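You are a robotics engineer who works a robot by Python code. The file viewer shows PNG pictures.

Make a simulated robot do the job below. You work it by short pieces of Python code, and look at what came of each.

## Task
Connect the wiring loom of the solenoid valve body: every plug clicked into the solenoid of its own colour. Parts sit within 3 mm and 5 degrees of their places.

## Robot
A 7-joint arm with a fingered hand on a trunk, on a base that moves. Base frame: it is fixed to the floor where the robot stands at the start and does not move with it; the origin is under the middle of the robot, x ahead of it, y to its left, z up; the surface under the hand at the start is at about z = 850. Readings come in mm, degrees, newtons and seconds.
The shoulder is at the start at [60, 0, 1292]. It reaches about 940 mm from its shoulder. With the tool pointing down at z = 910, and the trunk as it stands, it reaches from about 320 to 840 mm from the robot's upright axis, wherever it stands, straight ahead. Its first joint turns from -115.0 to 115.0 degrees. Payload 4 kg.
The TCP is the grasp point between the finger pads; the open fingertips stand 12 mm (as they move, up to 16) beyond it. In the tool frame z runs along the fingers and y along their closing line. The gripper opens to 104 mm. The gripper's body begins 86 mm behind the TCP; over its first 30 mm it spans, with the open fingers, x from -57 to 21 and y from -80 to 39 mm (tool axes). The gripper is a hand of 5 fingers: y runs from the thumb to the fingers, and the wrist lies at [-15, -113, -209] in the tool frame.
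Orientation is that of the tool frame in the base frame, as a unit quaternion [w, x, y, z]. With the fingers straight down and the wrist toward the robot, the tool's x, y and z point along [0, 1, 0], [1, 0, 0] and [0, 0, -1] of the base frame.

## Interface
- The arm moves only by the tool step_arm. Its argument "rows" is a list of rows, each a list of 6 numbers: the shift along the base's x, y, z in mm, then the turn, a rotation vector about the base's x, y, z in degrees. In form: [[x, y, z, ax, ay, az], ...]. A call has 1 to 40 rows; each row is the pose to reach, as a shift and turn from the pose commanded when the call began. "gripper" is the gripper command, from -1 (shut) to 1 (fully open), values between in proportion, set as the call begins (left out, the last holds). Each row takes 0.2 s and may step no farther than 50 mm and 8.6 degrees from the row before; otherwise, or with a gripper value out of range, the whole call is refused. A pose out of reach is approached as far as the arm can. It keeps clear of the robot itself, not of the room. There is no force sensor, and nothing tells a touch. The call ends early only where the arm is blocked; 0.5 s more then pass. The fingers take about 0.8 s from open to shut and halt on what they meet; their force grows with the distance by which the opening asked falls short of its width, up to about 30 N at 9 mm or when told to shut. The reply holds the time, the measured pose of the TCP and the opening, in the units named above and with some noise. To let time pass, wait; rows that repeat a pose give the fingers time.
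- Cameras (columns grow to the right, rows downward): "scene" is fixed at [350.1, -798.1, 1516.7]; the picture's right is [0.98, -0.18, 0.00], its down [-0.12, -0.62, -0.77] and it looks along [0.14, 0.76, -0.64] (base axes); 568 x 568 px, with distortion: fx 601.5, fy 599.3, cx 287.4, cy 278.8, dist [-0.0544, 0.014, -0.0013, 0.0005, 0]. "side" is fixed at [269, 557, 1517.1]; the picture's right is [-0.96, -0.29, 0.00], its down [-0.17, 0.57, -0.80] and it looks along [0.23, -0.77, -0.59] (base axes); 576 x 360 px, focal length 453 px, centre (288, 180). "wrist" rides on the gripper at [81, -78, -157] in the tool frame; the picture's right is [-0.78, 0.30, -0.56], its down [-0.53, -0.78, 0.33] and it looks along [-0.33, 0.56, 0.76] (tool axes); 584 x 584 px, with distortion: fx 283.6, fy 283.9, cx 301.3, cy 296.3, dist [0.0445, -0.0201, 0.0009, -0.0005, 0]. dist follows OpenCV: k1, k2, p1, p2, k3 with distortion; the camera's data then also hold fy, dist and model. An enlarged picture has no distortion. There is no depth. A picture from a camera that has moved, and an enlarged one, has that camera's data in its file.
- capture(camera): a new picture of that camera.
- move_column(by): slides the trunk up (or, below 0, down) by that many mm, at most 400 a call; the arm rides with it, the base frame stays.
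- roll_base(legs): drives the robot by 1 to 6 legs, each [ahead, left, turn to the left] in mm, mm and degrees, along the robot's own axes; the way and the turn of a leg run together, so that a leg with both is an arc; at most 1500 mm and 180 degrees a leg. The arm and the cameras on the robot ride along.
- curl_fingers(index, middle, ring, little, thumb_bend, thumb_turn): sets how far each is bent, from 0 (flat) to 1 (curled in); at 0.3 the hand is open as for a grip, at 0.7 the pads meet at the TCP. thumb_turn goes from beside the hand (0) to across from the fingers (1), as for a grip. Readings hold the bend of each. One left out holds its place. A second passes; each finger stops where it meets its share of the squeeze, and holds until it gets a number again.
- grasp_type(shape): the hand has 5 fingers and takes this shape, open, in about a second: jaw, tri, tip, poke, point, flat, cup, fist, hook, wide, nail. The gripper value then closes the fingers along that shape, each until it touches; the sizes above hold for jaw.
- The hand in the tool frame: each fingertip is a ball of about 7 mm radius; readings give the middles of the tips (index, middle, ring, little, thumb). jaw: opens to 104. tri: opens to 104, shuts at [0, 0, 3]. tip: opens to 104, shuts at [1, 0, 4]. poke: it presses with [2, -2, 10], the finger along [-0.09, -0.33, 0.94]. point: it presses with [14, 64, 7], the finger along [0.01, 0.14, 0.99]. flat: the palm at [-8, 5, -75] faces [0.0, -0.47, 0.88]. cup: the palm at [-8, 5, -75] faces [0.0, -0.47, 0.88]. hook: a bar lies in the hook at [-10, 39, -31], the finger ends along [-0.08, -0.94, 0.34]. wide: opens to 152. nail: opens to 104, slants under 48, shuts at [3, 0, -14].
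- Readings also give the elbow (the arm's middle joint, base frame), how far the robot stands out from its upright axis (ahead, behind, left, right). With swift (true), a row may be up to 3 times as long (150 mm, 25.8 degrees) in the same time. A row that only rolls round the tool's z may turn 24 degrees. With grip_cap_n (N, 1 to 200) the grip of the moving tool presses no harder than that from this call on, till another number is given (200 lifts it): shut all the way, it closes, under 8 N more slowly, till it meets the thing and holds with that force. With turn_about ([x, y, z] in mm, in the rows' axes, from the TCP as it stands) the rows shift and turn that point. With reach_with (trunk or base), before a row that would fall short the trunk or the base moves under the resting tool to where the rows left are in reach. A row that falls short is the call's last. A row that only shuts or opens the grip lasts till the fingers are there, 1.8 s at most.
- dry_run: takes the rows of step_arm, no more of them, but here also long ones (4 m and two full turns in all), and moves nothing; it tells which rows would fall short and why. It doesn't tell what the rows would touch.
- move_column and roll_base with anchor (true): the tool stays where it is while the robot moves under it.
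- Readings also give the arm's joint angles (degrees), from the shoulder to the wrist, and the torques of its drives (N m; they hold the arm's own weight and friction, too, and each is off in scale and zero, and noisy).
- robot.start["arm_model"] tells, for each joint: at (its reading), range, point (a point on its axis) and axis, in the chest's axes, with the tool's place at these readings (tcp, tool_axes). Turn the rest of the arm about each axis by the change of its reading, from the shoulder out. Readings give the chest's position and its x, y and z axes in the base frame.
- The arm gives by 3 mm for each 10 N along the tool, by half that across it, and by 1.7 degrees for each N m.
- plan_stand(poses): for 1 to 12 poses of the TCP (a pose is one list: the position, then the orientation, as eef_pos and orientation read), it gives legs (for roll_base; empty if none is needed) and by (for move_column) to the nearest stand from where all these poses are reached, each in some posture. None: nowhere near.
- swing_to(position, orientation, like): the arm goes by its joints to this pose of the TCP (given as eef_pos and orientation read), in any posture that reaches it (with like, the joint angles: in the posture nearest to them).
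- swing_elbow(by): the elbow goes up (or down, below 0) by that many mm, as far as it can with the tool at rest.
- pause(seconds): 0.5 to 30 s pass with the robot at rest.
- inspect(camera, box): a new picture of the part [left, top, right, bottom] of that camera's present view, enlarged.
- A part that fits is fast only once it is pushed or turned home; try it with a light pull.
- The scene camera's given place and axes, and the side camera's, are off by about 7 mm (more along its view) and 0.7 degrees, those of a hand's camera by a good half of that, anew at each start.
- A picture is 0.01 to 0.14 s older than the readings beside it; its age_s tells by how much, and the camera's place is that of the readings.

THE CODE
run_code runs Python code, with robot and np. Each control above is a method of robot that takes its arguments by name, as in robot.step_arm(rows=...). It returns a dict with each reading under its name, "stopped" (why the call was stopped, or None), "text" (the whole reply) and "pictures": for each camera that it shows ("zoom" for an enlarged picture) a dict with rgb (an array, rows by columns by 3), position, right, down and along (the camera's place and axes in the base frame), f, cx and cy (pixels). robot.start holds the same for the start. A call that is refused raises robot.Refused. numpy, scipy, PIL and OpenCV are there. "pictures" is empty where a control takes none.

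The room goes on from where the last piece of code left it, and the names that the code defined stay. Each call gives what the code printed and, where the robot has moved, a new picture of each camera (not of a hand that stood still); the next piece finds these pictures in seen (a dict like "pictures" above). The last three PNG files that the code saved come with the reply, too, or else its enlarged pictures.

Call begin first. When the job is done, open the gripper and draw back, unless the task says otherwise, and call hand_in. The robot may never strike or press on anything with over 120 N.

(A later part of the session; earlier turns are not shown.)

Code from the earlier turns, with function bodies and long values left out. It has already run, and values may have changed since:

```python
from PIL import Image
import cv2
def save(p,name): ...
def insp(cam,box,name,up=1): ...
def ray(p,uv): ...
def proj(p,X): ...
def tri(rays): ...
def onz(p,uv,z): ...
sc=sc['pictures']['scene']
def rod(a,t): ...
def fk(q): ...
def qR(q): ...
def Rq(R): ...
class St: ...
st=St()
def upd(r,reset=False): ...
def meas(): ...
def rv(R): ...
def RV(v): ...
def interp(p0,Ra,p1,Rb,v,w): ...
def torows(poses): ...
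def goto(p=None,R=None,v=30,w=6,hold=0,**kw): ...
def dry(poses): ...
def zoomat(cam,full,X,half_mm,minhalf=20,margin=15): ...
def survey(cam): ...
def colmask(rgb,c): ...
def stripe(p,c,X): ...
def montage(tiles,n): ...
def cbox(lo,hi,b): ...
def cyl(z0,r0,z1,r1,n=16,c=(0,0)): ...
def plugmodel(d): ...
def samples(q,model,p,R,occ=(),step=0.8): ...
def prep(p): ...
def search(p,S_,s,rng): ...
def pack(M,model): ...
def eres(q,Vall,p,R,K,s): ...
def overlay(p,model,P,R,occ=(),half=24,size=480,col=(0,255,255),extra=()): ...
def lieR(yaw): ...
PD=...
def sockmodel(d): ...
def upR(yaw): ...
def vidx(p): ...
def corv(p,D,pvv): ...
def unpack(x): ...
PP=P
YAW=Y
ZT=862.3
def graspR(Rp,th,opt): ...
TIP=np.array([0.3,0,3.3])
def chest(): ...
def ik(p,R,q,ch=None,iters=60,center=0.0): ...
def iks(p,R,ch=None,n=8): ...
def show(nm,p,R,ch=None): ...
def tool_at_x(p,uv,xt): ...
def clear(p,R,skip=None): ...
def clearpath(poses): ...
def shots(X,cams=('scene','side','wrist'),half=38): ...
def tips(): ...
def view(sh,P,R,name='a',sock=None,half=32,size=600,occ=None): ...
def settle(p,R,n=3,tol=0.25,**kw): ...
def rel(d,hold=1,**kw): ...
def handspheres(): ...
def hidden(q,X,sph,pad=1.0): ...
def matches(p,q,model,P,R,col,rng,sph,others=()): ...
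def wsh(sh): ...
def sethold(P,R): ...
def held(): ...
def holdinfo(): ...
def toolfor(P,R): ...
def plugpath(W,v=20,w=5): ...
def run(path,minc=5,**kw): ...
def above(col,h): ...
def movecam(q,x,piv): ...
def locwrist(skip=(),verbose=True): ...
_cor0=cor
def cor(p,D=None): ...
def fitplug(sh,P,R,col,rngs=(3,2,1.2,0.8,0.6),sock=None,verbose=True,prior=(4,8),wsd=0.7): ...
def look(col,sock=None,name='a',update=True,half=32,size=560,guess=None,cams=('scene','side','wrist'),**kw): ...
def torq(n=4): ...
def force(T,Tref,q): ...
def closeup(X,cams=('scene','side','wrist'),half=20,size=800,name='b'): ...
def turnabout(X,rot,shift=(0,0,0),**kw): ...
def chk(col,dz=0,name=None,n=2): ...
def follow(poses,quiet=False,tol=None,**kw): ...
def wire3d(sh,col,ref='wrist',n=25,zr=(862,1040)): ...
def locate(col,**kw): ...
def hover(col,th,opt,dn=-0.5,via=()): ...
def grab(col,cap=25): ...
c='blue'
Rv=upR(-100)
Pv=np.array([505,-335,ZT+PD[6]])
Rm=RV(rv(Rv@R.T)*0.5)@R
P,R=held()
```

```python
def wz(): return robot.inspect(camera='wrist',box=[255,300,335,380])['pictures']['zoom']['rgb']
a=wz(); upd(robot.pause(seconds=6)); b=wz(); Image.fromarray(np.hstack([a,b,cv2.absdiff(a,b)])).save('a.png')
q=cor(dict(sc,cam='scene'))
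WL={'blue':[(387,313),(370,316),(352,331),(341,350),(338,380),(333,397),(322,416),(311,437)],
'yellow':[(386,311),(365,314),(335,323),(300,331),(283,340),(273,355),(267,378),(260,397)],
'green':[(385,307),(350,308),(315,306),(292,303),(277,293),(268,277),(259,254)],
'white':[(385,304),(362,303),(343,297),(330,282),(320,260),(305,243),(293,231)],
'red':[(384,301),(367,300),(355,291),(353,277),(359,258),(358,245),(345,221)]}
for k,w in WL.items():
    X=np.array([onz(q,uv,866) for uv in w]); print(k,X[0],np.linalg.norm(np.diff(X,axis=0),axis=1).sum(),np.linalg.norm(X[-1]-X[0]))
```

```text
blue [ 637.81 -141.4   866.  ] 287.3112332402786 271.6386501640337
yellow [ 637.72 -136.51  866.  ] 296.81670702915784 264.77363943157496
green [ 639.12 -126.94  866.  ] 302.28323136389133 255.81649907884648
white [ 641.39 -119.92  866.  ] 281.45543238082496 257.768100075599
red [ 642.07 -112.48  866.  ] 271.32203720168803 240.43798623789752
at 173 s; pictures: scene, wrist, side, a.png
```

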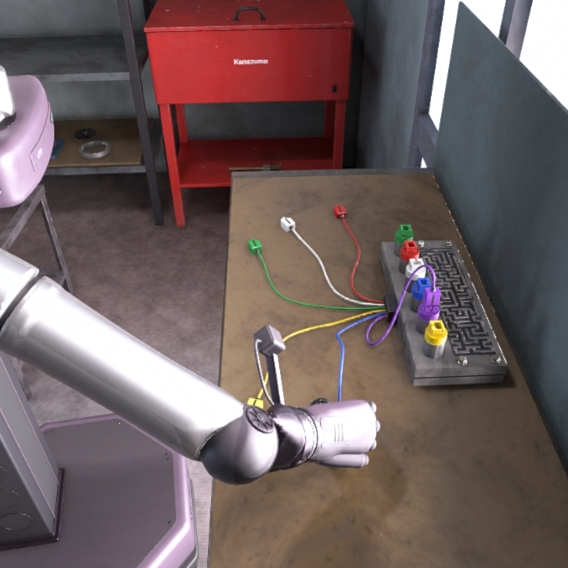

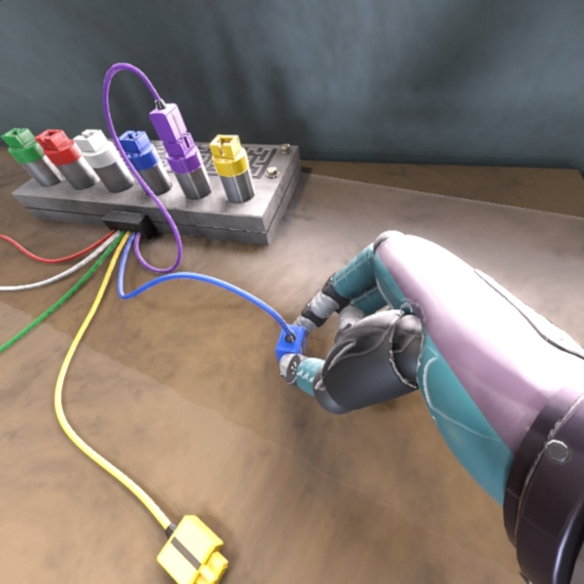

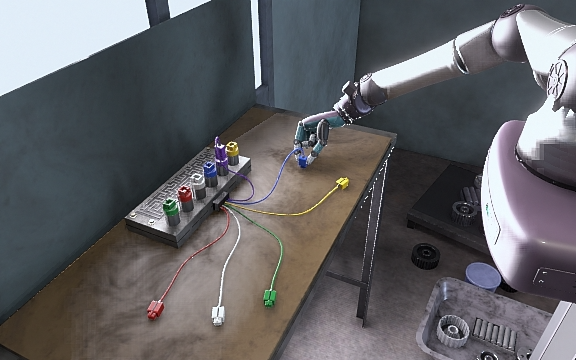

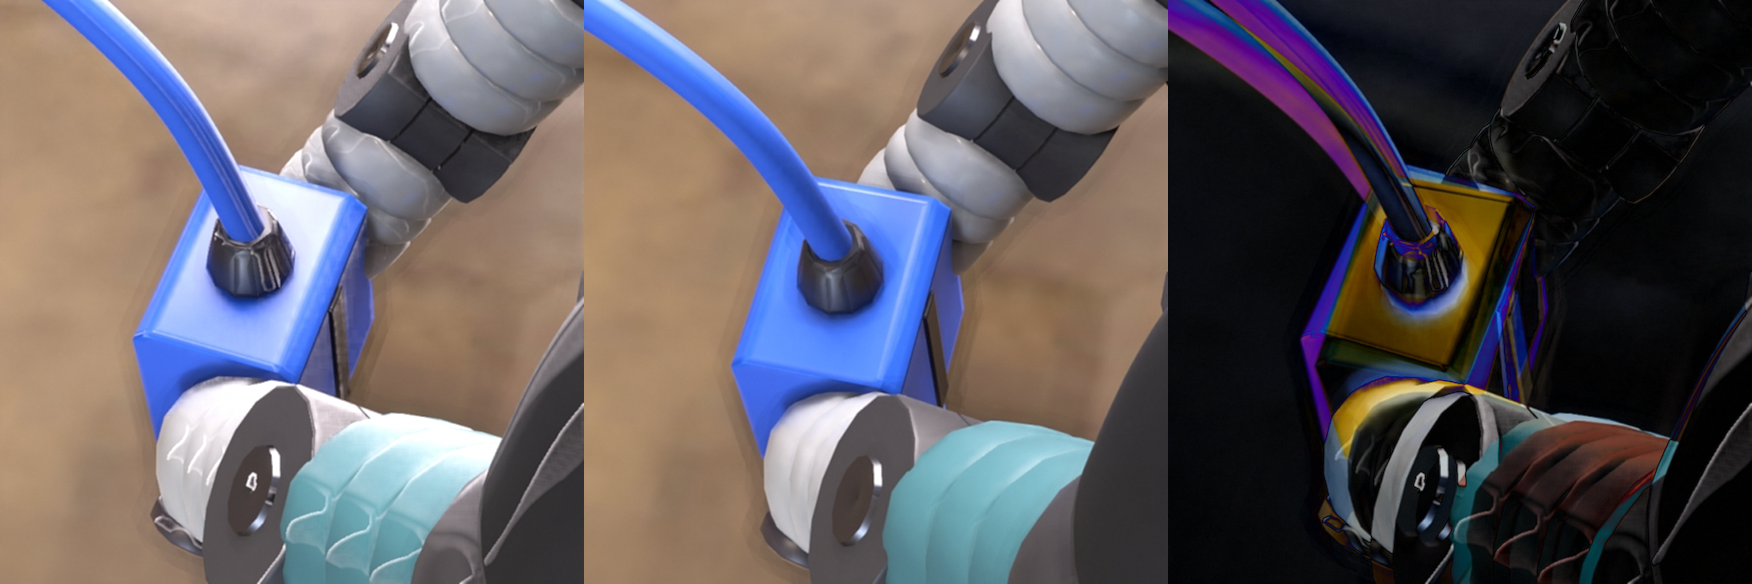

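```python
ims=[]
for i in range(6):
    look(c,name=None,cams=('side','wrist'),verbose=False); print('   ',st.r['t'],st.r['fingertips'][0],st.r['fingertips'][4],st.r['bend'],st.r['grip_width']); ims.append(cv2.resize(wz(),(300,300),interpolation=cv2.INTER_AREA)); upd(robot.pause(seconds=1.5))
Image.fromarray(np.hstack(ims)).save('a.png')
```

```text
held at [ 1.74 -0.29  5.86] theta 47.6 tool y in plug [1.   0.07 0.  ] tips in plug [array([12.69,  3.34, -0.08]), array([-15.31,   2.4 ,  -0.92])]
    173.4 [0.0, 12.6, 4.1] [-0.2, -15.4, 2.9] [0.65, 1.0, 1.0, 1.0, 0.64, 1.0] 8.6
held at [ 2.15 -0.46  5.79] theta 49.1 tool y in plug [1.   0.06 0.  ] tips in plug [array([12.88,  3.45,  0.16]), array([-15.12,   2.83,  -0.68])]
    174.9 [0.0, 12.6, 4.1] [-0.2, -15.4, 2.9] [0.65, 1.0, 1.0, 1.0, 0.64, 1.0] 8.6
held at [ 2.59 -0.32  5.96] theta 48.6 tool y in plug [ 1.    0.02 -0.02] tips in plug [array([12.86,  3.42,  0.04]), array([-14.48,   3.84,  -1.2 ])]
    176.4 [0.0, 12.6, 4.1] [0.5, -14.7, 2.1] [0.65, 1.0, 1.0, 1.0, 0.64, 1.0] 8.6
held at [ 2.6  -0.32  5.92] theta 48.9 tool y in plug [ 1.    0.02 -0.02] tips in plug [array([12.85,  3.46,  0.04]), array([-14.5 ,   3.75,  -1.16])]
    177.9 [0.0, 12.6, 4.1] [0.5, -14.7, 2.1] [0.65, 1.0, 1.0, 1.0, 0.64, 1.0] 8.6
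held at [ 2.57 -0.31  5.93] theta 48.9 tool y in plug [ 1.    0.02 -0.02] tips in plug [array([12.84,  3.43,  0.01]), array([-14.51,   3.75,  -1.19])]
    179.4 [0.0, 12.6, 4.1] [0.5, -14.7, 2.1] [0.65, 1.0, 1.0, 1.0, 0.64, 1.0] 8.6
held at [ 2.48 -0.52  6.07] theta 48.5 tool y in plug [ 1.    0.03 -0.01] tips in plug [array([13.04,  3.51,  0.01]), array([-14.3 ,   3.75,  -1.49])]
    180.9 [0.0, 12.6, 4.1] [0.5, -14.7, 2.1] [0.65, 1.0, 1.0, 1.0, 0.64, 1.0] 8.6
at 182 s; pictures: scene, wrist, side, a.png
```

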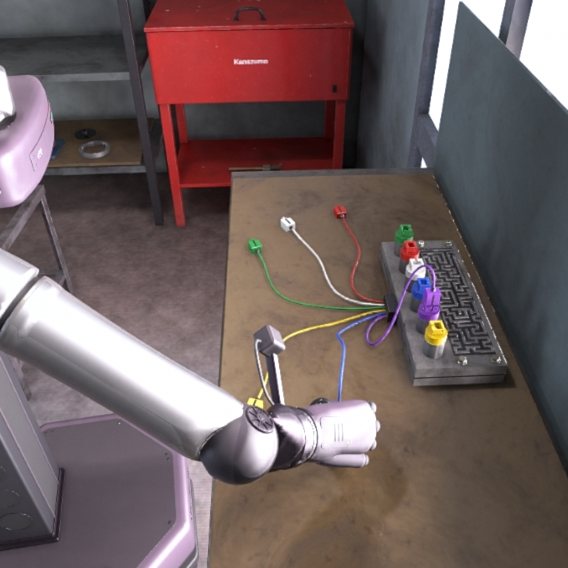

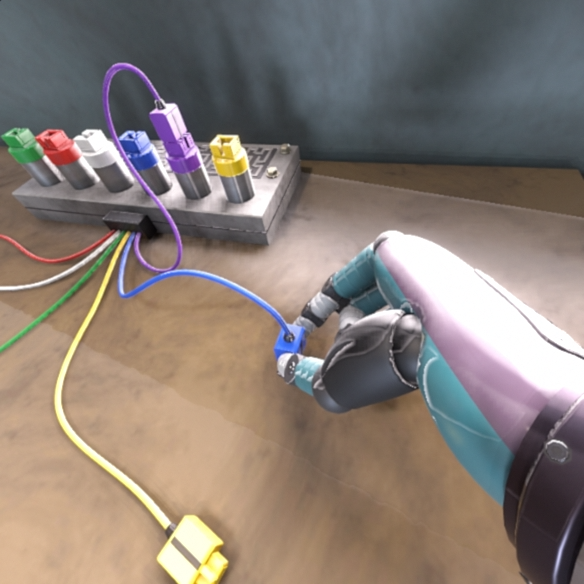

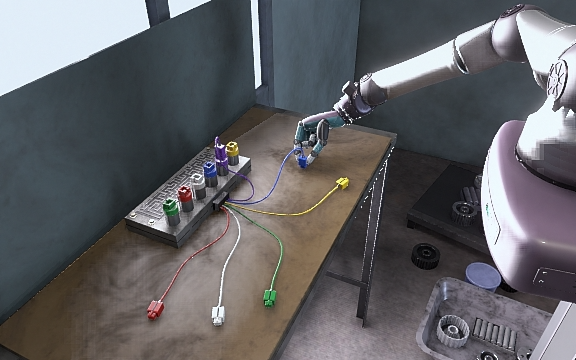

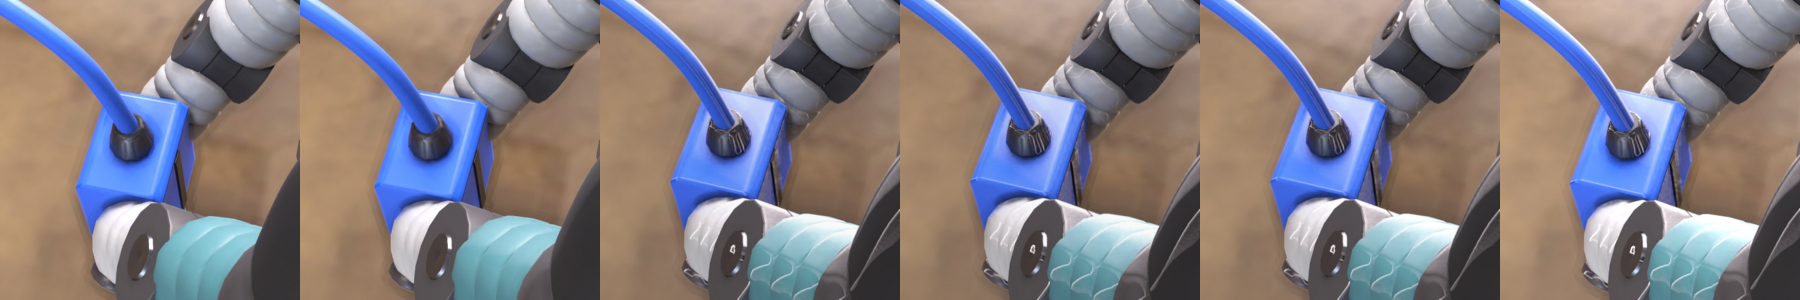

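```python
def inhand():
    q=st.sh['wrist']; q0_=q; qc=cor(q); qn=_cor0(q)
    Rc=np.c_[q['right'],q['down'],q['along']]; Rm=RV([-38.6,38.45,143.6])
    Ra=np.c_[qc['right'],qc['down'],qc['along']]@np.c_[qn['right'],qn['down'],qn['along']].T
    Rt=Ra@Rc@Rm.T; pc=qc['position']+st.wshift-Ra@(qn['position']-q['position']); pt=pc-Rt@np.array([81.2,-78.1,-157.3])
    hP=Rt.T@(st.P-pt); hR=Rt.T@st.Rp; z=hR[2]
    print('true hand - cmd',pt-st.p,'in hand',hP,'theta %.1f'%np.degrees(np.arctan2(z[2],-z[1])),'pinch in plug',hR.T@(np.array([0.3,0,3.4])-hP))
inhand()
goto(gripper=-1,grip_cap_n=6,hold=5); upd(robot.pause(seconds=1.5)); look(c,name=None,cams=('side','wrist')); inhand()
Tref,_=torq(3); P,R=held(); print(P-Pv)
follow(plugpath([(Pv+[0,0,-2],Rv)],v=2)); T,q=torq(3); print('F',force(T,Tref,q)); look(c,update=False,cams=('side','wrist')); inhand(); print(st.P-Pv,rv(Rv.T@st.Rp))
```

```text
true hand - cmd [ 1.86  0.22 -0.05] in hand [ 2.07 -2.31  5.67] theta 48.3 pinch in plug [ 2.23  2.89 -0.54]
at [504.6, -339.1, 891.3] err [-0.45 -0.47  0.74] [ 0.18  0.06 -0.13] q [83.3, 99.4, 55.7, 59.0, -9.6, 44.2, -48.1] w 11.2
fit d [-0.77  0.75  0.68  1.9   0.17 -0.86] wshift [-0.17 -0.3  -0.04] sd [0.16 0.57 0.42 0.29 0.22 0.39] side:53/71 wrist:39/50
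held at [ 3.38 -1.42  5.95] theta 50.4 tool y in plug [ 1.    0.01 -0.02] tips in plug [array([13.81,  3.26,  0.93]), array([-16.52,   3.34,  -0.17])]
true hand - cmd [ 2.05  0.74 -0.48] in hand [ 2.84 -3.29  4.86] theta 50.1 pinch in plug [3.27 2.91 0.44]
[-0.12  2.97  7.29]
at [504.5, -341.1, 884.1] err [-0.67  0.44  2.63] [ 0.35 -0.07 -0.27] q [83.5, 100.2, 55.9, 58.8, -10.0, 43.0, -50.0] w 12.1
F [0.13 0.66 4.19]
fit d [ 0.06 -0.12  2.27  1.18 -0.2  -1.08] wshift [ 0.57  0.01 -0.18] sd [0.16 0.58 0.43 0.29 0.25 0.42] side:45/68 wrist:42/55
true hand - cmd [1.11 0.04 2.13] in hand [ 3.16 -2.45  5.61] theta 51.1 pinch in plug [2.47 3.6  0.02]
[ 0.06 -0.12  0.27] [ 1.2  -0.01  1.08]
at 190 s; pictures: scene, wrist, side, a.png
```

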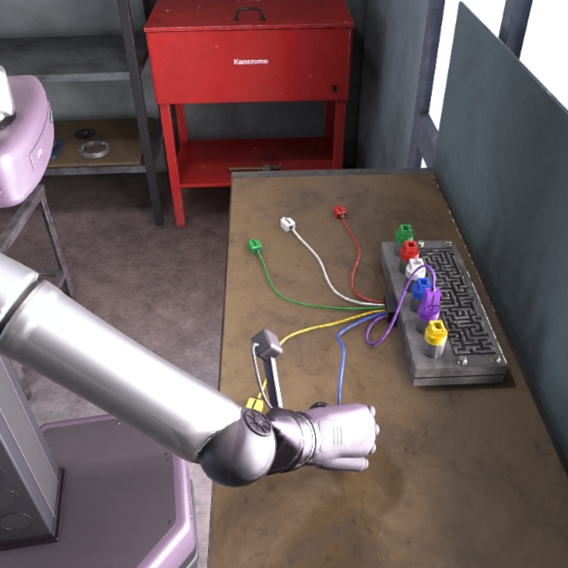

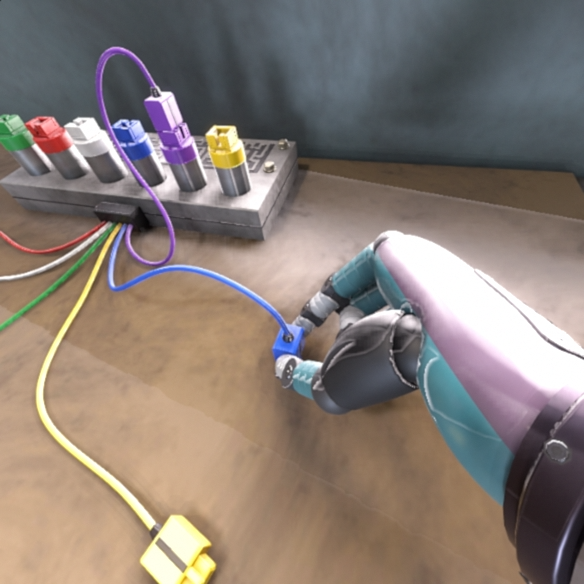

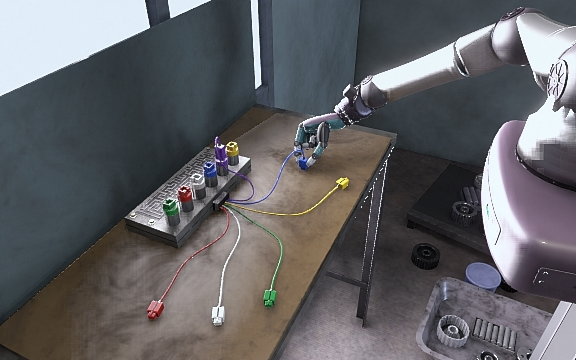

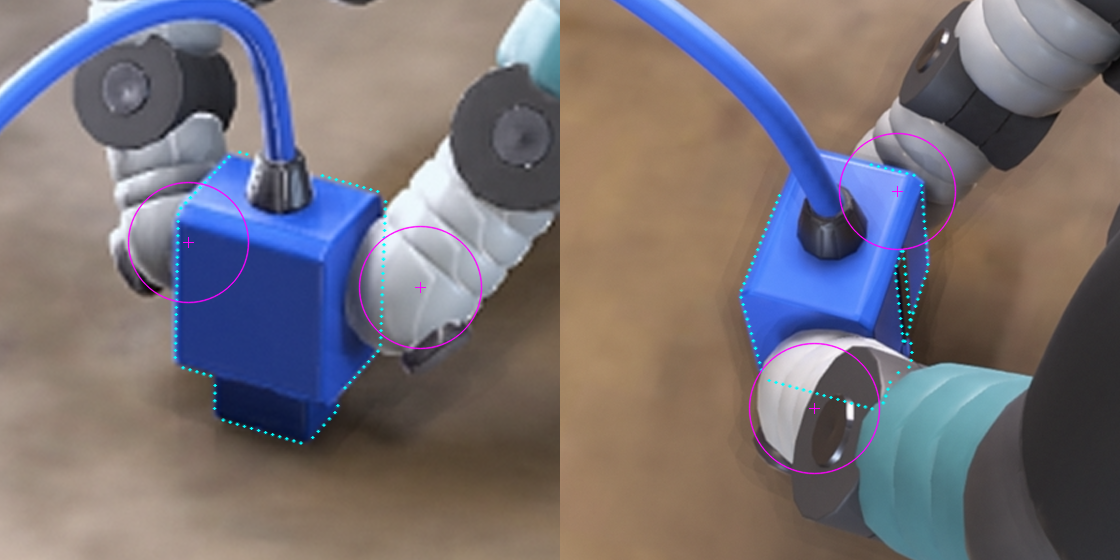

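```python
def pivot(deg,Rv,w=3,pt=(0.8,0,4.2),shift=(0,0,0)):
    X=st.p+st.R@np.array(pt); n=int(np.ceil(abs(deg)/w)); ax=-Rv[:,0]
    return [(RV(ax*deg*i/n)@(st.p-X)+X+np.array(shift)*i/n,RV(ax*deg*i/n)@st.R) for i in range(1,n+1)]
path=pivot(80,Rv); print(clearpath(path)); print(dry(path[::3]))
goto(gripper=-1,grip_cap_n=4,hold=2)
follow(pivot(25,Rv)); upd(robot.pause(seconds=1)); look(c,update=False,guess=(Pv,Rv),prior=(4,15),rngs=(4,3,2,1.2,0.8,0.6)); inhand(); print(st.P-Pv,rv(Rv.T@st.Rp))
```

```text
{'table': (18.7, 'iDIP'), 'wall': (227.1, 'iPIP'), 'body': (49.4, 'iPIP'), 'sock': (92.1, 'iMCP')}
every row is in reach
fingertips at the last pose, as now bent (base frame): [[518.0, -341.0, 879.0], [507.0, -310.0, 936.0], [504.0, -320.0, 951.0], [501.0, -326.0, 962.0], [489.0, -334.0, 879.0]]
at [504.6, -341.3, 884.2] err [-0.57  0.24  2.73] [ 0.44  0.   -0.24] q [83.5, 100.2, 56.0, 58.7, -10.0, 43.1, -50.0] w 11.5
at [505.3, -340.5, 884.2] err [-0.12 -0.4   1.59] [ 0.26  0.1  -0.01] q [79.5, 85.5, 44.7, 78.6, -17.1, 13.8, -45.3] w 9.9
fit d [ 0.3   0.1   0.55 -0.34  0.15 -0.99] wshift [-0.06  0.22 -0.57] sd [0.2  0.71 0.5  0.28 0.26 0.29] side:41/65 wrist:51/54
true hand - cmd [1.25 0.24 1.84] in hand [ 3.76 -2.29  3.91] theta 74.9 pinch in plug [2.34 3.45 0.35]
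[0.3  0.1  0.55] [-0.36 -0.09  0.99]
at 194 s; pictures: scene, wrist, side, a.png
```

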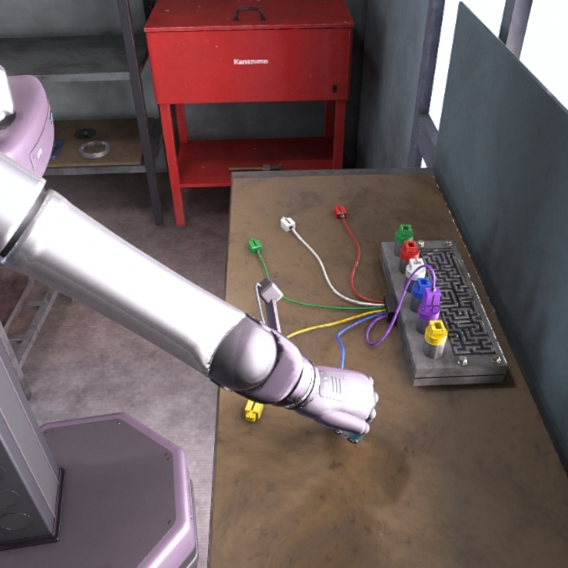

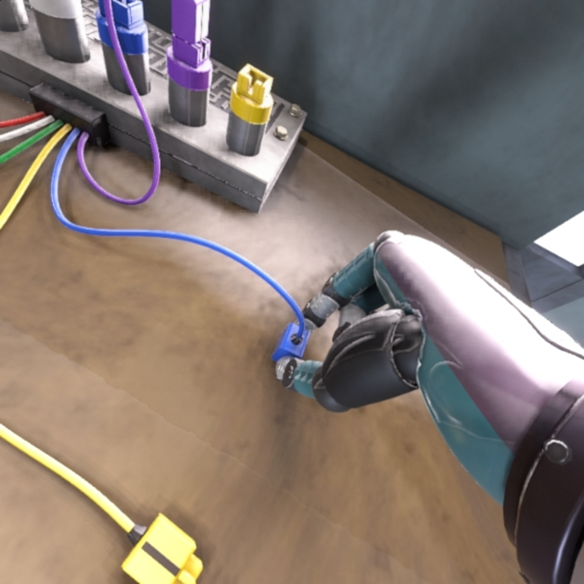

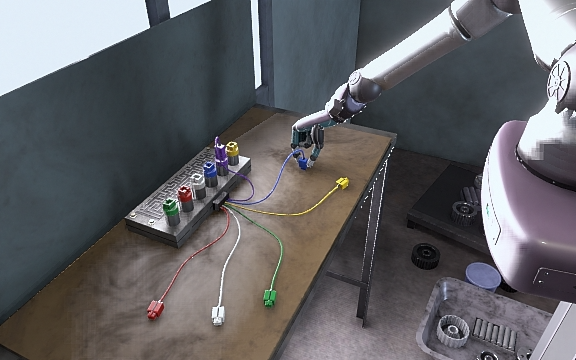

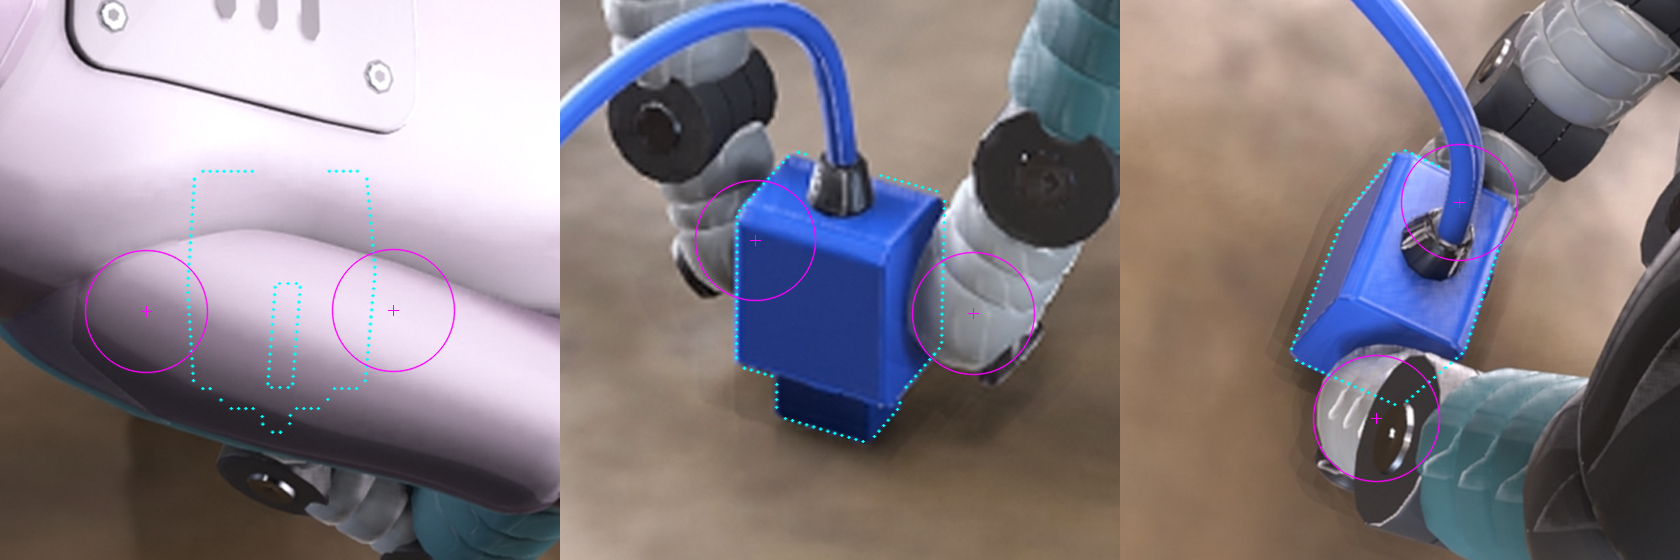

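```python
for k in range(2):
    follow(pivot(25,Rv,shift=-Rv[:,1]*1.0+[0,0,-0.2])); upd(robot.pause(seconds=1)); look(c,update=False,guess=(st.P,st.Rp),prior=(4,15),rngs=(4,3,2,1.2,0.8,0.6)); inhand(); print(st.P-Pv,rv(Rv.T@st.Rp))
```

```text
at [507.3, -337.3, 884.0] err [1.39 0.04 1.18] [ 0.23  0.21 -0.14] q [56.3, 70.8, 18.9, 91.6, -8.9, -15.8, -39.9] w 11.2
fit d [ -0.34   1.27   0.15 -10.38   3.81   0.23] wshift [-0.82 -0.42  0.04] sd [0.05 0.06 0.06 0.33 0.21 0.39] scene:44/44 side:24/39 wrist:22/26
true hand - cmd [1.47 0.28 1.03] in hand [ 3.3  -2.99  1.52] theta 88.8 pinch in plug [3.13 2.92 1.77]
[-0.04  1.37  0.7 ] [-11.26  -1.94   0.76]
at [507.0, -333.1, 882.9] err [0.61 1.47 0.67] [ 0.02  0.   -0.01] q [28.4, 71.3, -2.9, 96.6, 17.9, -37.6, -50.3] w 11.1
fit d [-0.    2.85 -0.8  -8.93 -0.26  0.04] wshift [-0.77  0.32 -0.66] sd [0.03 0.06 0.09 0.31 0.16 0.31] scene:83/100 side:20/26 wrist:27/30
true hand - cmd [0.93 1.77 1.69] in hand [ 3.04 -2.68  1.49] theta 105.2 pinch in plug [2.8  3.07 1.06]
[-0.04  4.22 -0.1 ] [-19.99  -0.08   1.05]
at 201 s; pictures: scene, wrist, side, a.png
```

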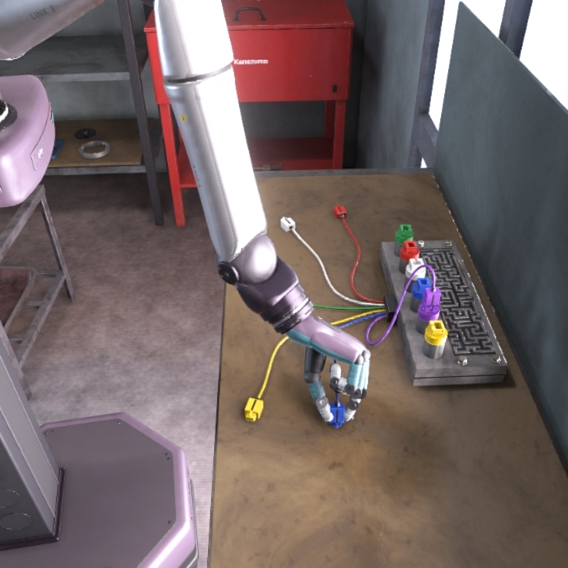

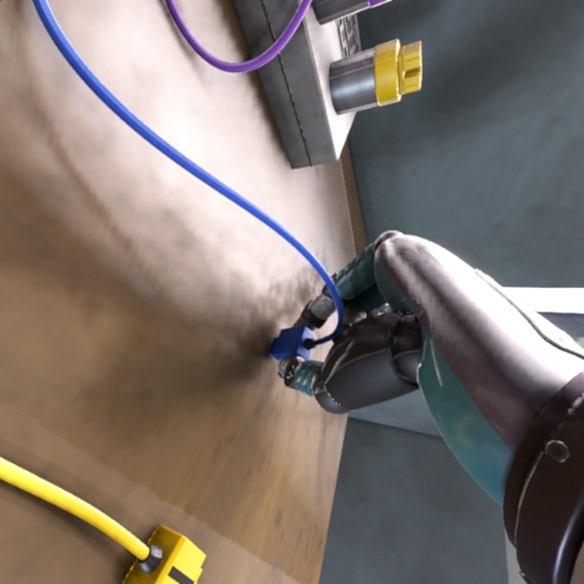

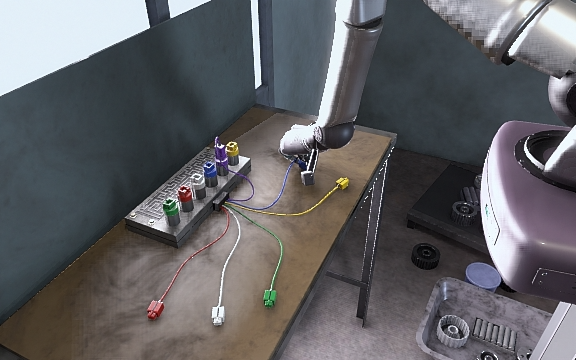

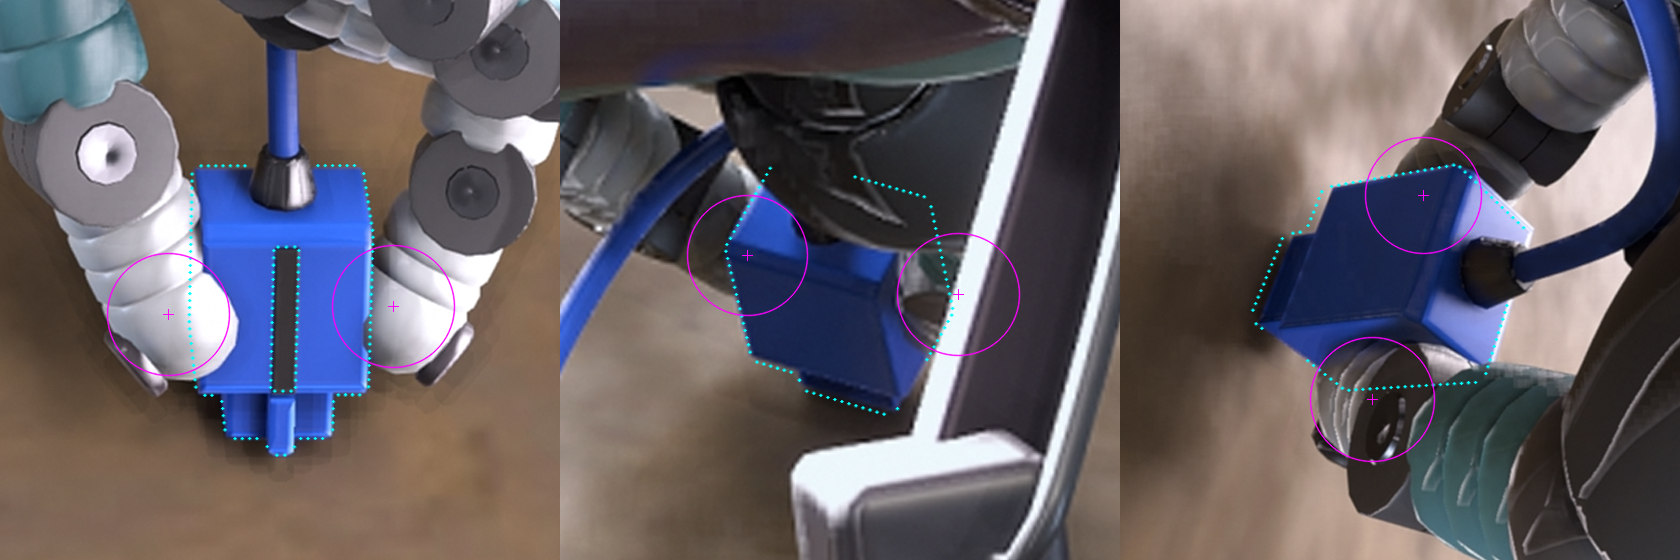

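```python
X=st.p+st.R@np.array([0.8,0,4.2]); print(X-[0,0,ZT])
K=Rv[:,1]; path=[]
for a in np.radians([30,40,50,60,70,80,90]):
    a0=np.radians(20); L=19.5
    d=-K*L*(np.sin(a)-np.sin(a0))*0.8; z=np.interp(np.degrees(a),[20,40,60,90],[X[2]-ZT,17.8,14.5,10.2])
    path.append((st.p+d+[0,0,z-(X[2]-ZT)],st.R))
print(clearpath(path)); goto(gripper=-1,grip_cap_n=3,hold=1); follow(path+[path[-1]]); upd(robot.pause(seconds=0.7))
sh=closeup(st.p+st.R@TIP,half=32,size=560)
```

```text
[ 506.18 -336.34   16.05]
{'table': (13.6, 'iDIP'), 'wall': (226.9, 'iPIP'), 'body': (46.8, 'iPIP'), 'sock': (90.4, 'iMCP')}
at [506.9, -333.0, 882.9] err [0.51 1.57 0.67] [ 0.03  0.16 -0.06] q [28.3, 71.3, -3.0, 96.6, 18.1, -37.6, -50.4] w 10.6
at [509.4, -324.2, 878.5] err [1.22 0.26 2.11] [ 0.03  0.16 -0.06] q [27.0, 72.0, -3.0, 96.6, 19.5, -38.3, -50.5] w 9.2
at 204 s; pictures: scene, wrist, side, b.png
```

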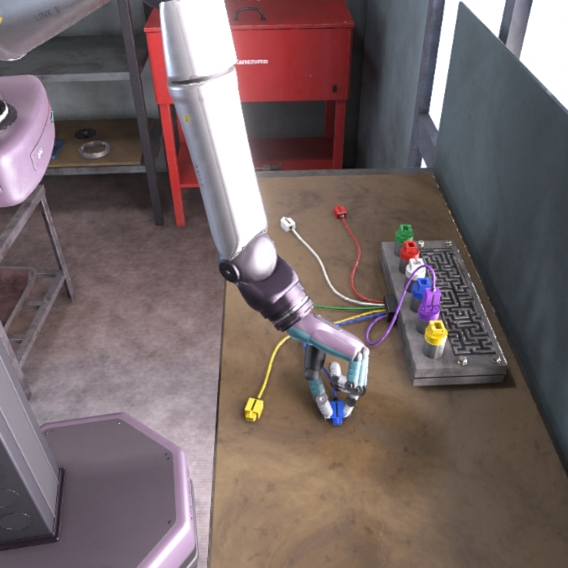

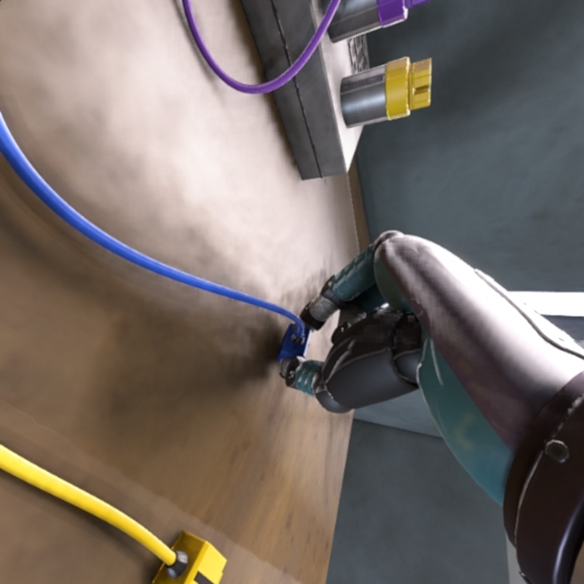

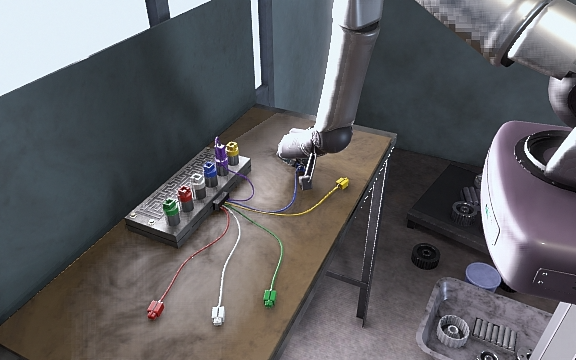

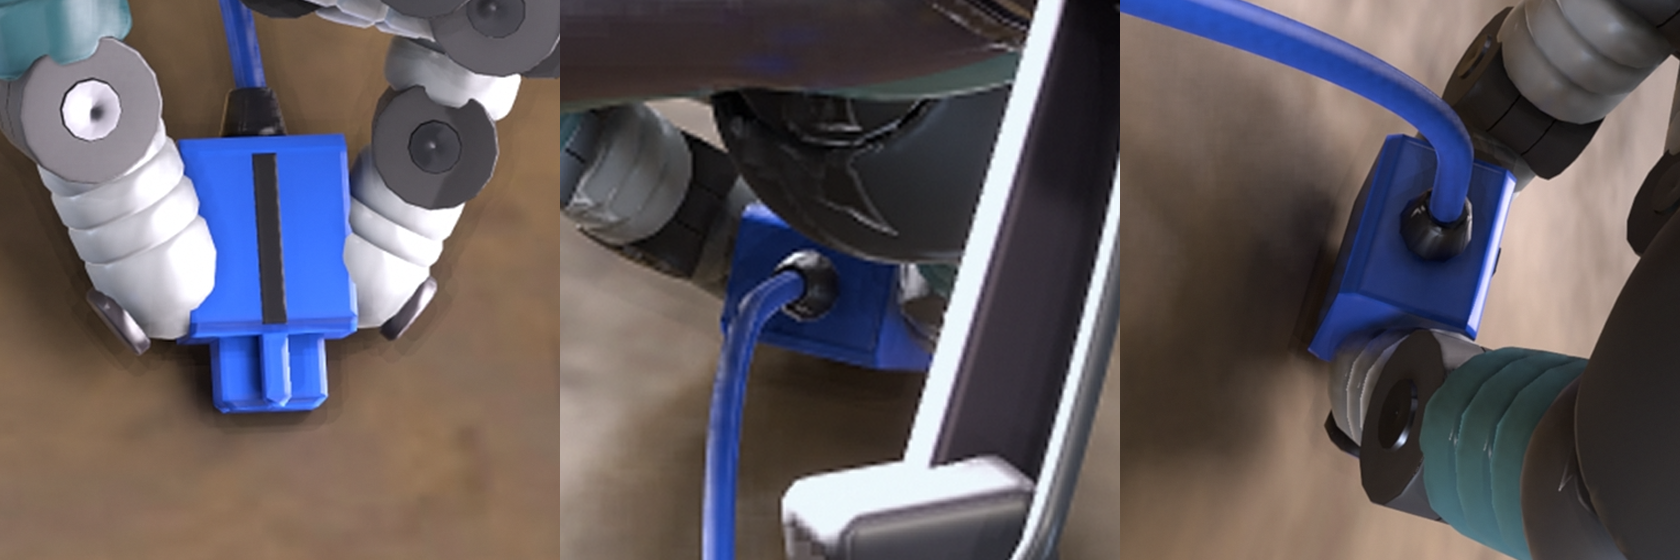

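```python
goto(st.p-Rv[:,1]*3+[0,0,-1.0],hold=1); X=st.p+st.R@TIP
goto(gripper=-0.3,grip_cap_n=10,hold=5); goto(st.p+[0,0,35],v=8); upd(robot.pause(seconds=1.5))
PP[c]=np.r_[X[:2]-Rv[:2,1]*3,869.75]; YAW[c]=-100
sh=closeup(PP[c],half=36,size=560)
```

```text
at [507.8, -320.4, 878.0] err [-0.9   1.11  2.61] [ 0.03  0.16 -0.06] q [26.6, 72.2, -2.9, 96.7, 19.9, -38.6, -50.5] w 9.9
at [507.9, -320.2, 877.8] err [-0.8   1.31  2.41] [ 0.11  0.23 -0.09] q [26.6, 72.3, -2.9, 96.7, 19.9, -38.6, -50.5] w 36.6
at [508.6, -321.6, 911.1] err [-0.1  -0.09  0.71] [ 0.11  0.23 -0.09] q [26.2, 66.7, -3.6, 100.3, 20.1, -36.6, -50.8] w 36.6
at 210 s; pictures: scene, wrist, side, b.png
```

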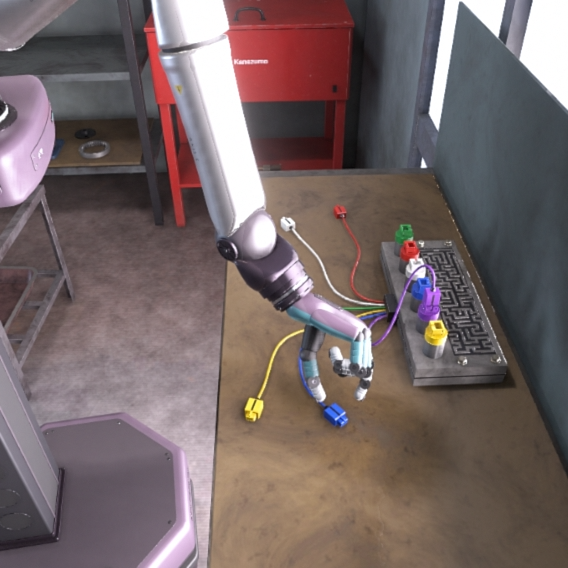

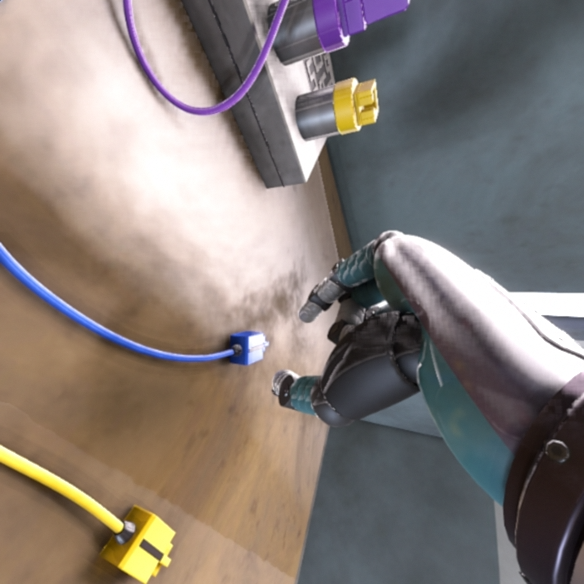

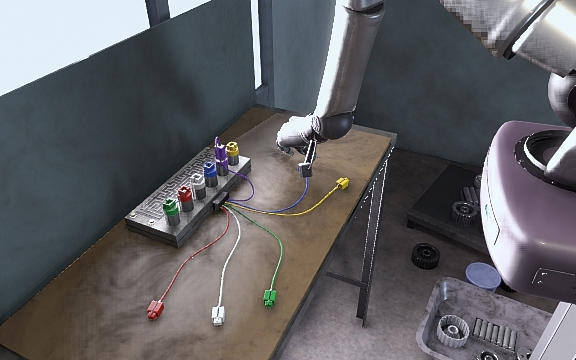

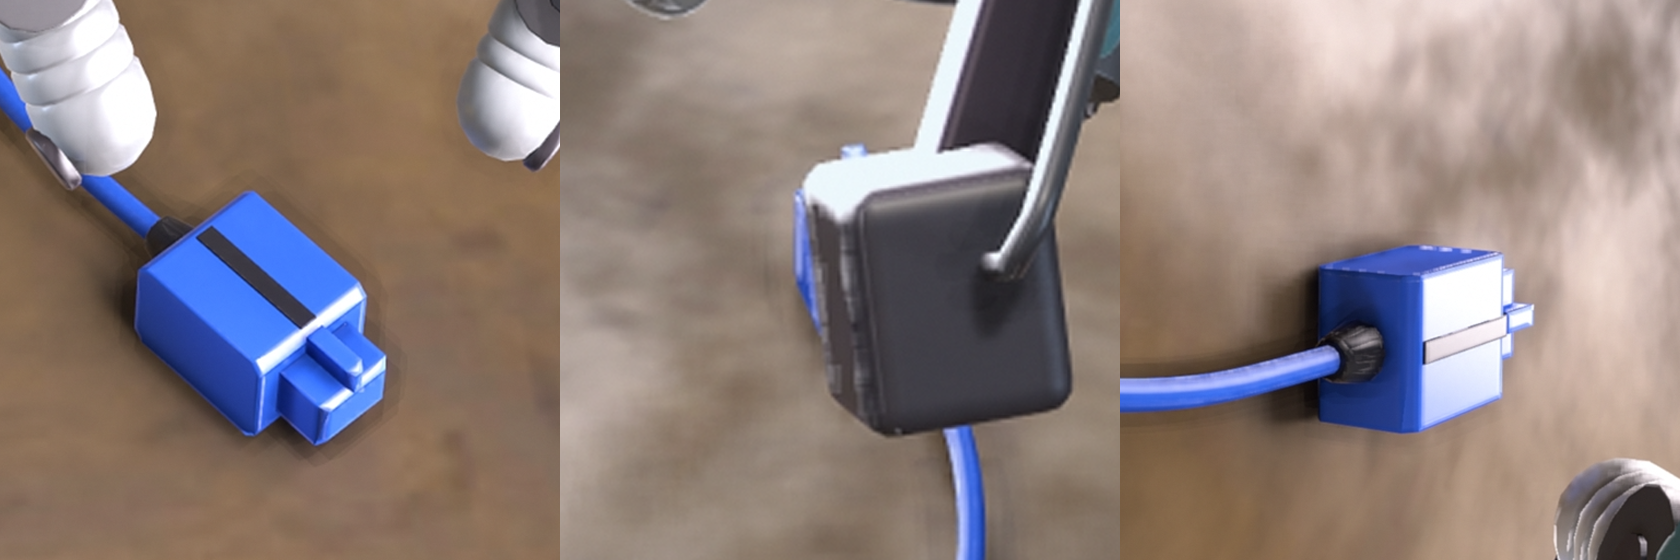

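```python
def tile2px(p,C,half,size,xy):
    q=cor(p); s=q['f']/((C-q['position'])@q['along']); return proj(q,C)[0]+(np.array(xy)-size/2)/(size/2/half/s)
a,b=[onz(cor(sh['scene']),tile2px(sh['scene'],PP[c],36,560,xy),877.3) for xy in ((205,233),(308,323))]
d=b-a; YAW[c]=np.degrees(np.arctan2(d[1],d[0])); PP[c]=np.r_[((a+b)/2-d/np.linalg.norm(d)*0.4)[:2],869.75]
def locate(col,name=None,half=32):
    sh=shots(PP[col],half=44); P,R=fitplug(sh,PP[col],lieR(YAW[col]),col,prior=(np.array([4,4,0.05]),np.array([.3,.3,8])),wsd=1.2)
    n=R[:,2]; PP[col]=np.r_[P[:2],869.75]; YAW[col]=float(np.degrees(np.arctan2(n[1],n[0]))); print(col,'at',PP[col],round(YAW[col],1)); st.sh=sh; st.P,st.Rp=P,R
    if name: view(wsh(sh),P,R,name,half=half,size=560)
locate(c)
Rp=lieR(YAW[c]); st.Rg=graspR(Rp,50,'A'); st.pg=PP[c]+[0,0,1.0]+Rp[:,2]*-2.0-st.Rg@TIP
run(interp(st.p,st.R,st.pg+[0,0,40],st.Rg,10,5),gripper=-0.3); goto(st.pg+[0,0,2],v=6,hold=1); upd(robot.pause(seconds=1)); locate(c,name='a'); inhand()
```

```text
fit d [-0.03  0.01  0.01 -0.03  0.27 -0.25] wshift [ 0.72 -0.47 -2.38] sd [0.03 0.05 0.05 0.24 0.2  0.18] scene:135/139 wrist:57/57
blue at [ 504.07 -324.56  869.75] -60.4
{'table': (46.7, 'iDIP'), 'wall': (230.3, 'iPIP'), 'body': (61.8, 'iPIP'), 'sock': (93.5, 'iPIP')}
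at [501.9, -322.2, 914.3] err [-0.04 -1.41  1.2 ] [-0.06  0.17 -0.09] q [35.5, 70.6, -7.5, 104.3, -27.0, -57.2, -53.0] w 36.3
at [502.1, -321.0, 875.9] err [ 0.16 -0.21  0.8 ] [-0.06  0.17 -0.09] q [35.4, 76.8, -7.3, 99.9, -25.6, -58.8, -53.9] w 36.3
fit d [ 0.05  0.01  0.   -0.01 -0.05 -0.09] wshift [-0.93  0.7   0.36] sd [0.04 0.05 0.05 0.21 0.24 0.21] scene:118/132 wrist:35/39
blue at [ 504.13 -324.55  869.75] -60.5
true hand - cmd [-0.17  0.4   1.22] in hand [1.94 0.02 7.9 ] theta 49.8 pinch in plug [-0.01  4.15 -2.38]
at 215 s; pictures: scene, wrist, side, a.png
```

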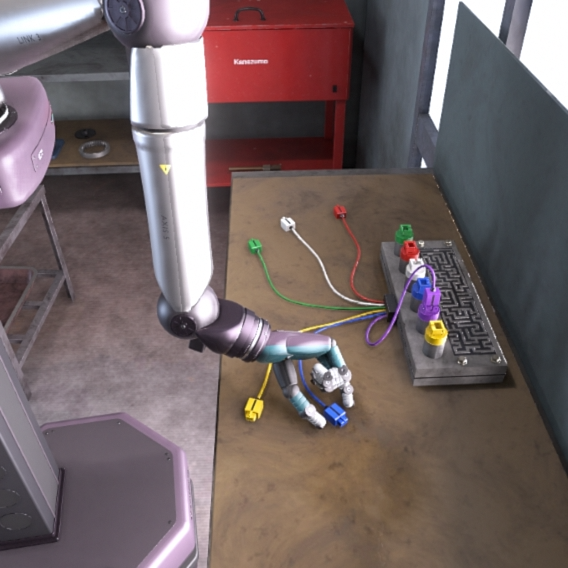

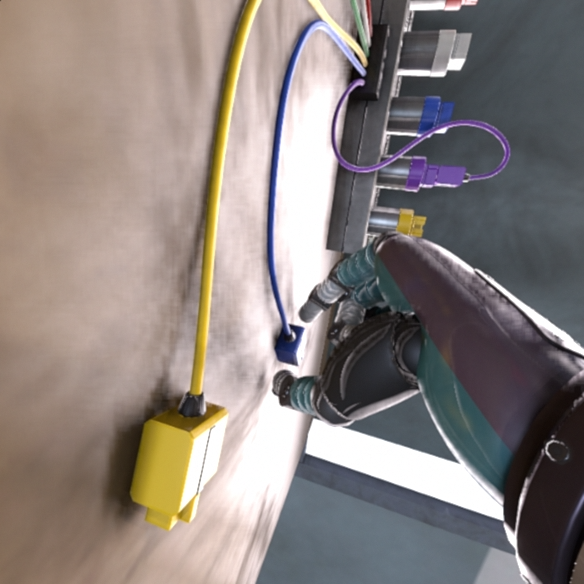

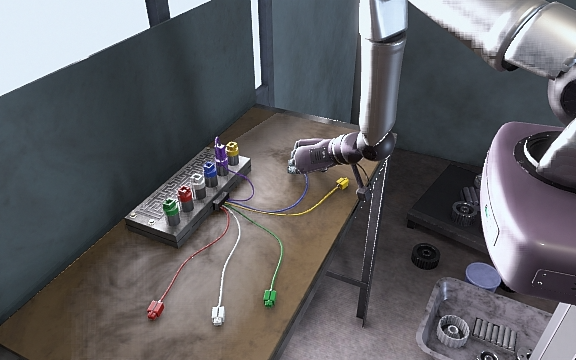

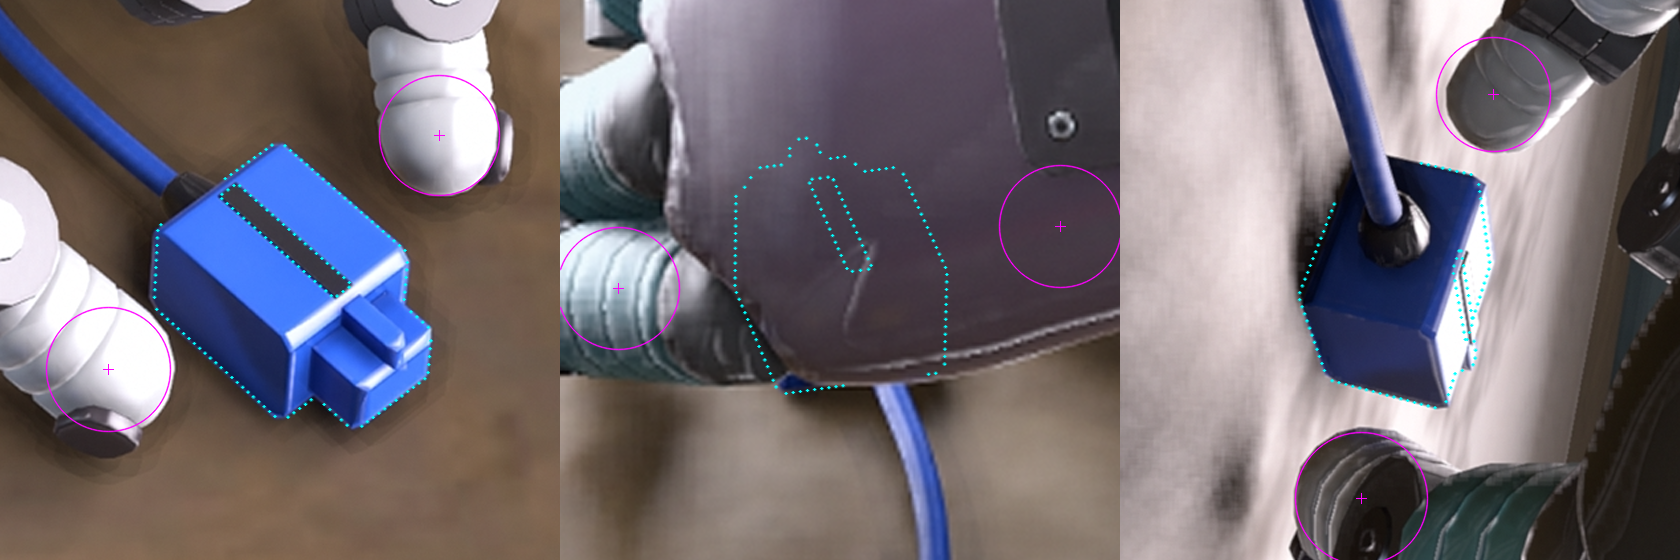

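```python
Tref,_=torq(2); goto(st.p+[0,0,-3.6],v=2,hold=1); T,q=torq(2); print('F',force(T,Tref,q)); locate(c); inhand()
goto(gripper=-1,grip_cap_n=5,hold=6,quiet=True); upd(robot.pause(seconds=0.5)); sethold(PP[c],lieR(YAW[c])); look(c,name=None); inhand()
goto(gripper=-1,grip_cap_n=12,hold=3); goto(st.p+[0,0,25],v=6); upd(robot.pause(seconds=1.0)); look(c); inhand()
```

```text
at [500.5, -321.5, 874.2] err [-1.44 -0.71  2.7 ] [-0.02  0.15 -0.18] q [35.5, 77.2, -7.4, 99.6, -25.5, -58.9, -54.0] w 36.3
F [ 0.39 -0.58 -0.69]
fit d [-0.02 -0.02  0.01 -0.07  0.03  0.13] wshift [-0.88  0.66  0.11] sd [0.04 0.05 0.05 0.21 0.24 0.21] scene:131/137 wrist:31/34
blue at [ 504.11 -324.57  869.75] -60.4
true hand - cmd [-0.3  -0.01  2.11] in hand [0.05 0.31 5.92] theta 49.8 pinch in plug [-0.3   1.43 -2.09]
fit d [-0.22 -0.47  0.28 -0.92 -0.99 -0.67] wshift [ 0.07 -0.29  0.2 ] sd [0.14 0.41 0.55 0.5  0.46 0.33] scene:117/118 wrist:13/15
held at [-1.87 -0.4   4.52] theta 48.7 tool y in plug [ 1.   -0.01 -0.01] tips in plug [array([14.38, -2.31, -0.93]), array([-15.62,   0.76,  -2.34])]
true hand - cmd [ 0.66 -0.85  2.32] in hand [ 0.58 -0.55  5.19] theta 48.6 pinch in plug [ 0.55  1.39 -1.16]
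at [500.5, -321.5, 874.2] err [-1.44 -0.71  2.7 ] [-0.02  0.15 -0.18] q [35.5, 77.2, -7.4, 99.6, -25.6, -58.9, -54.0] w 11.0
at [501.4, -320.4, 897.7] err [-0.54  0.39  1.2 ] [-0.02  0.15 -0.18] q [35.1, 73.3, -7.7, 102.6, -26.2, -58.1, -53.3] w 10.9
fit d [-0.24  0.1  -0.91 -1.27 -0.26 -0.76] wshift [ 0.1  -0.16  0.29] sd [0.14 0.42 0.54 0.47 0.47 0.35] scene:93/104 wrist:20/21
held at [-1.04 -0.56  4.94] theta 47.5 tool y in plug [ 1.    0.   -0.02] tips in plug [array([13.31, -0.28, -2.14]), array([-14.59,   0.75,  -1.86])]
true hand - cmd [-0.08  0.62  0.75] in hand [-0.85 -0.77  5.87] theta 47.3 pinch in plug [ 0.72  0.83 -2.61]
at 225 s; pictures: scene, wrist, side, a.png
```

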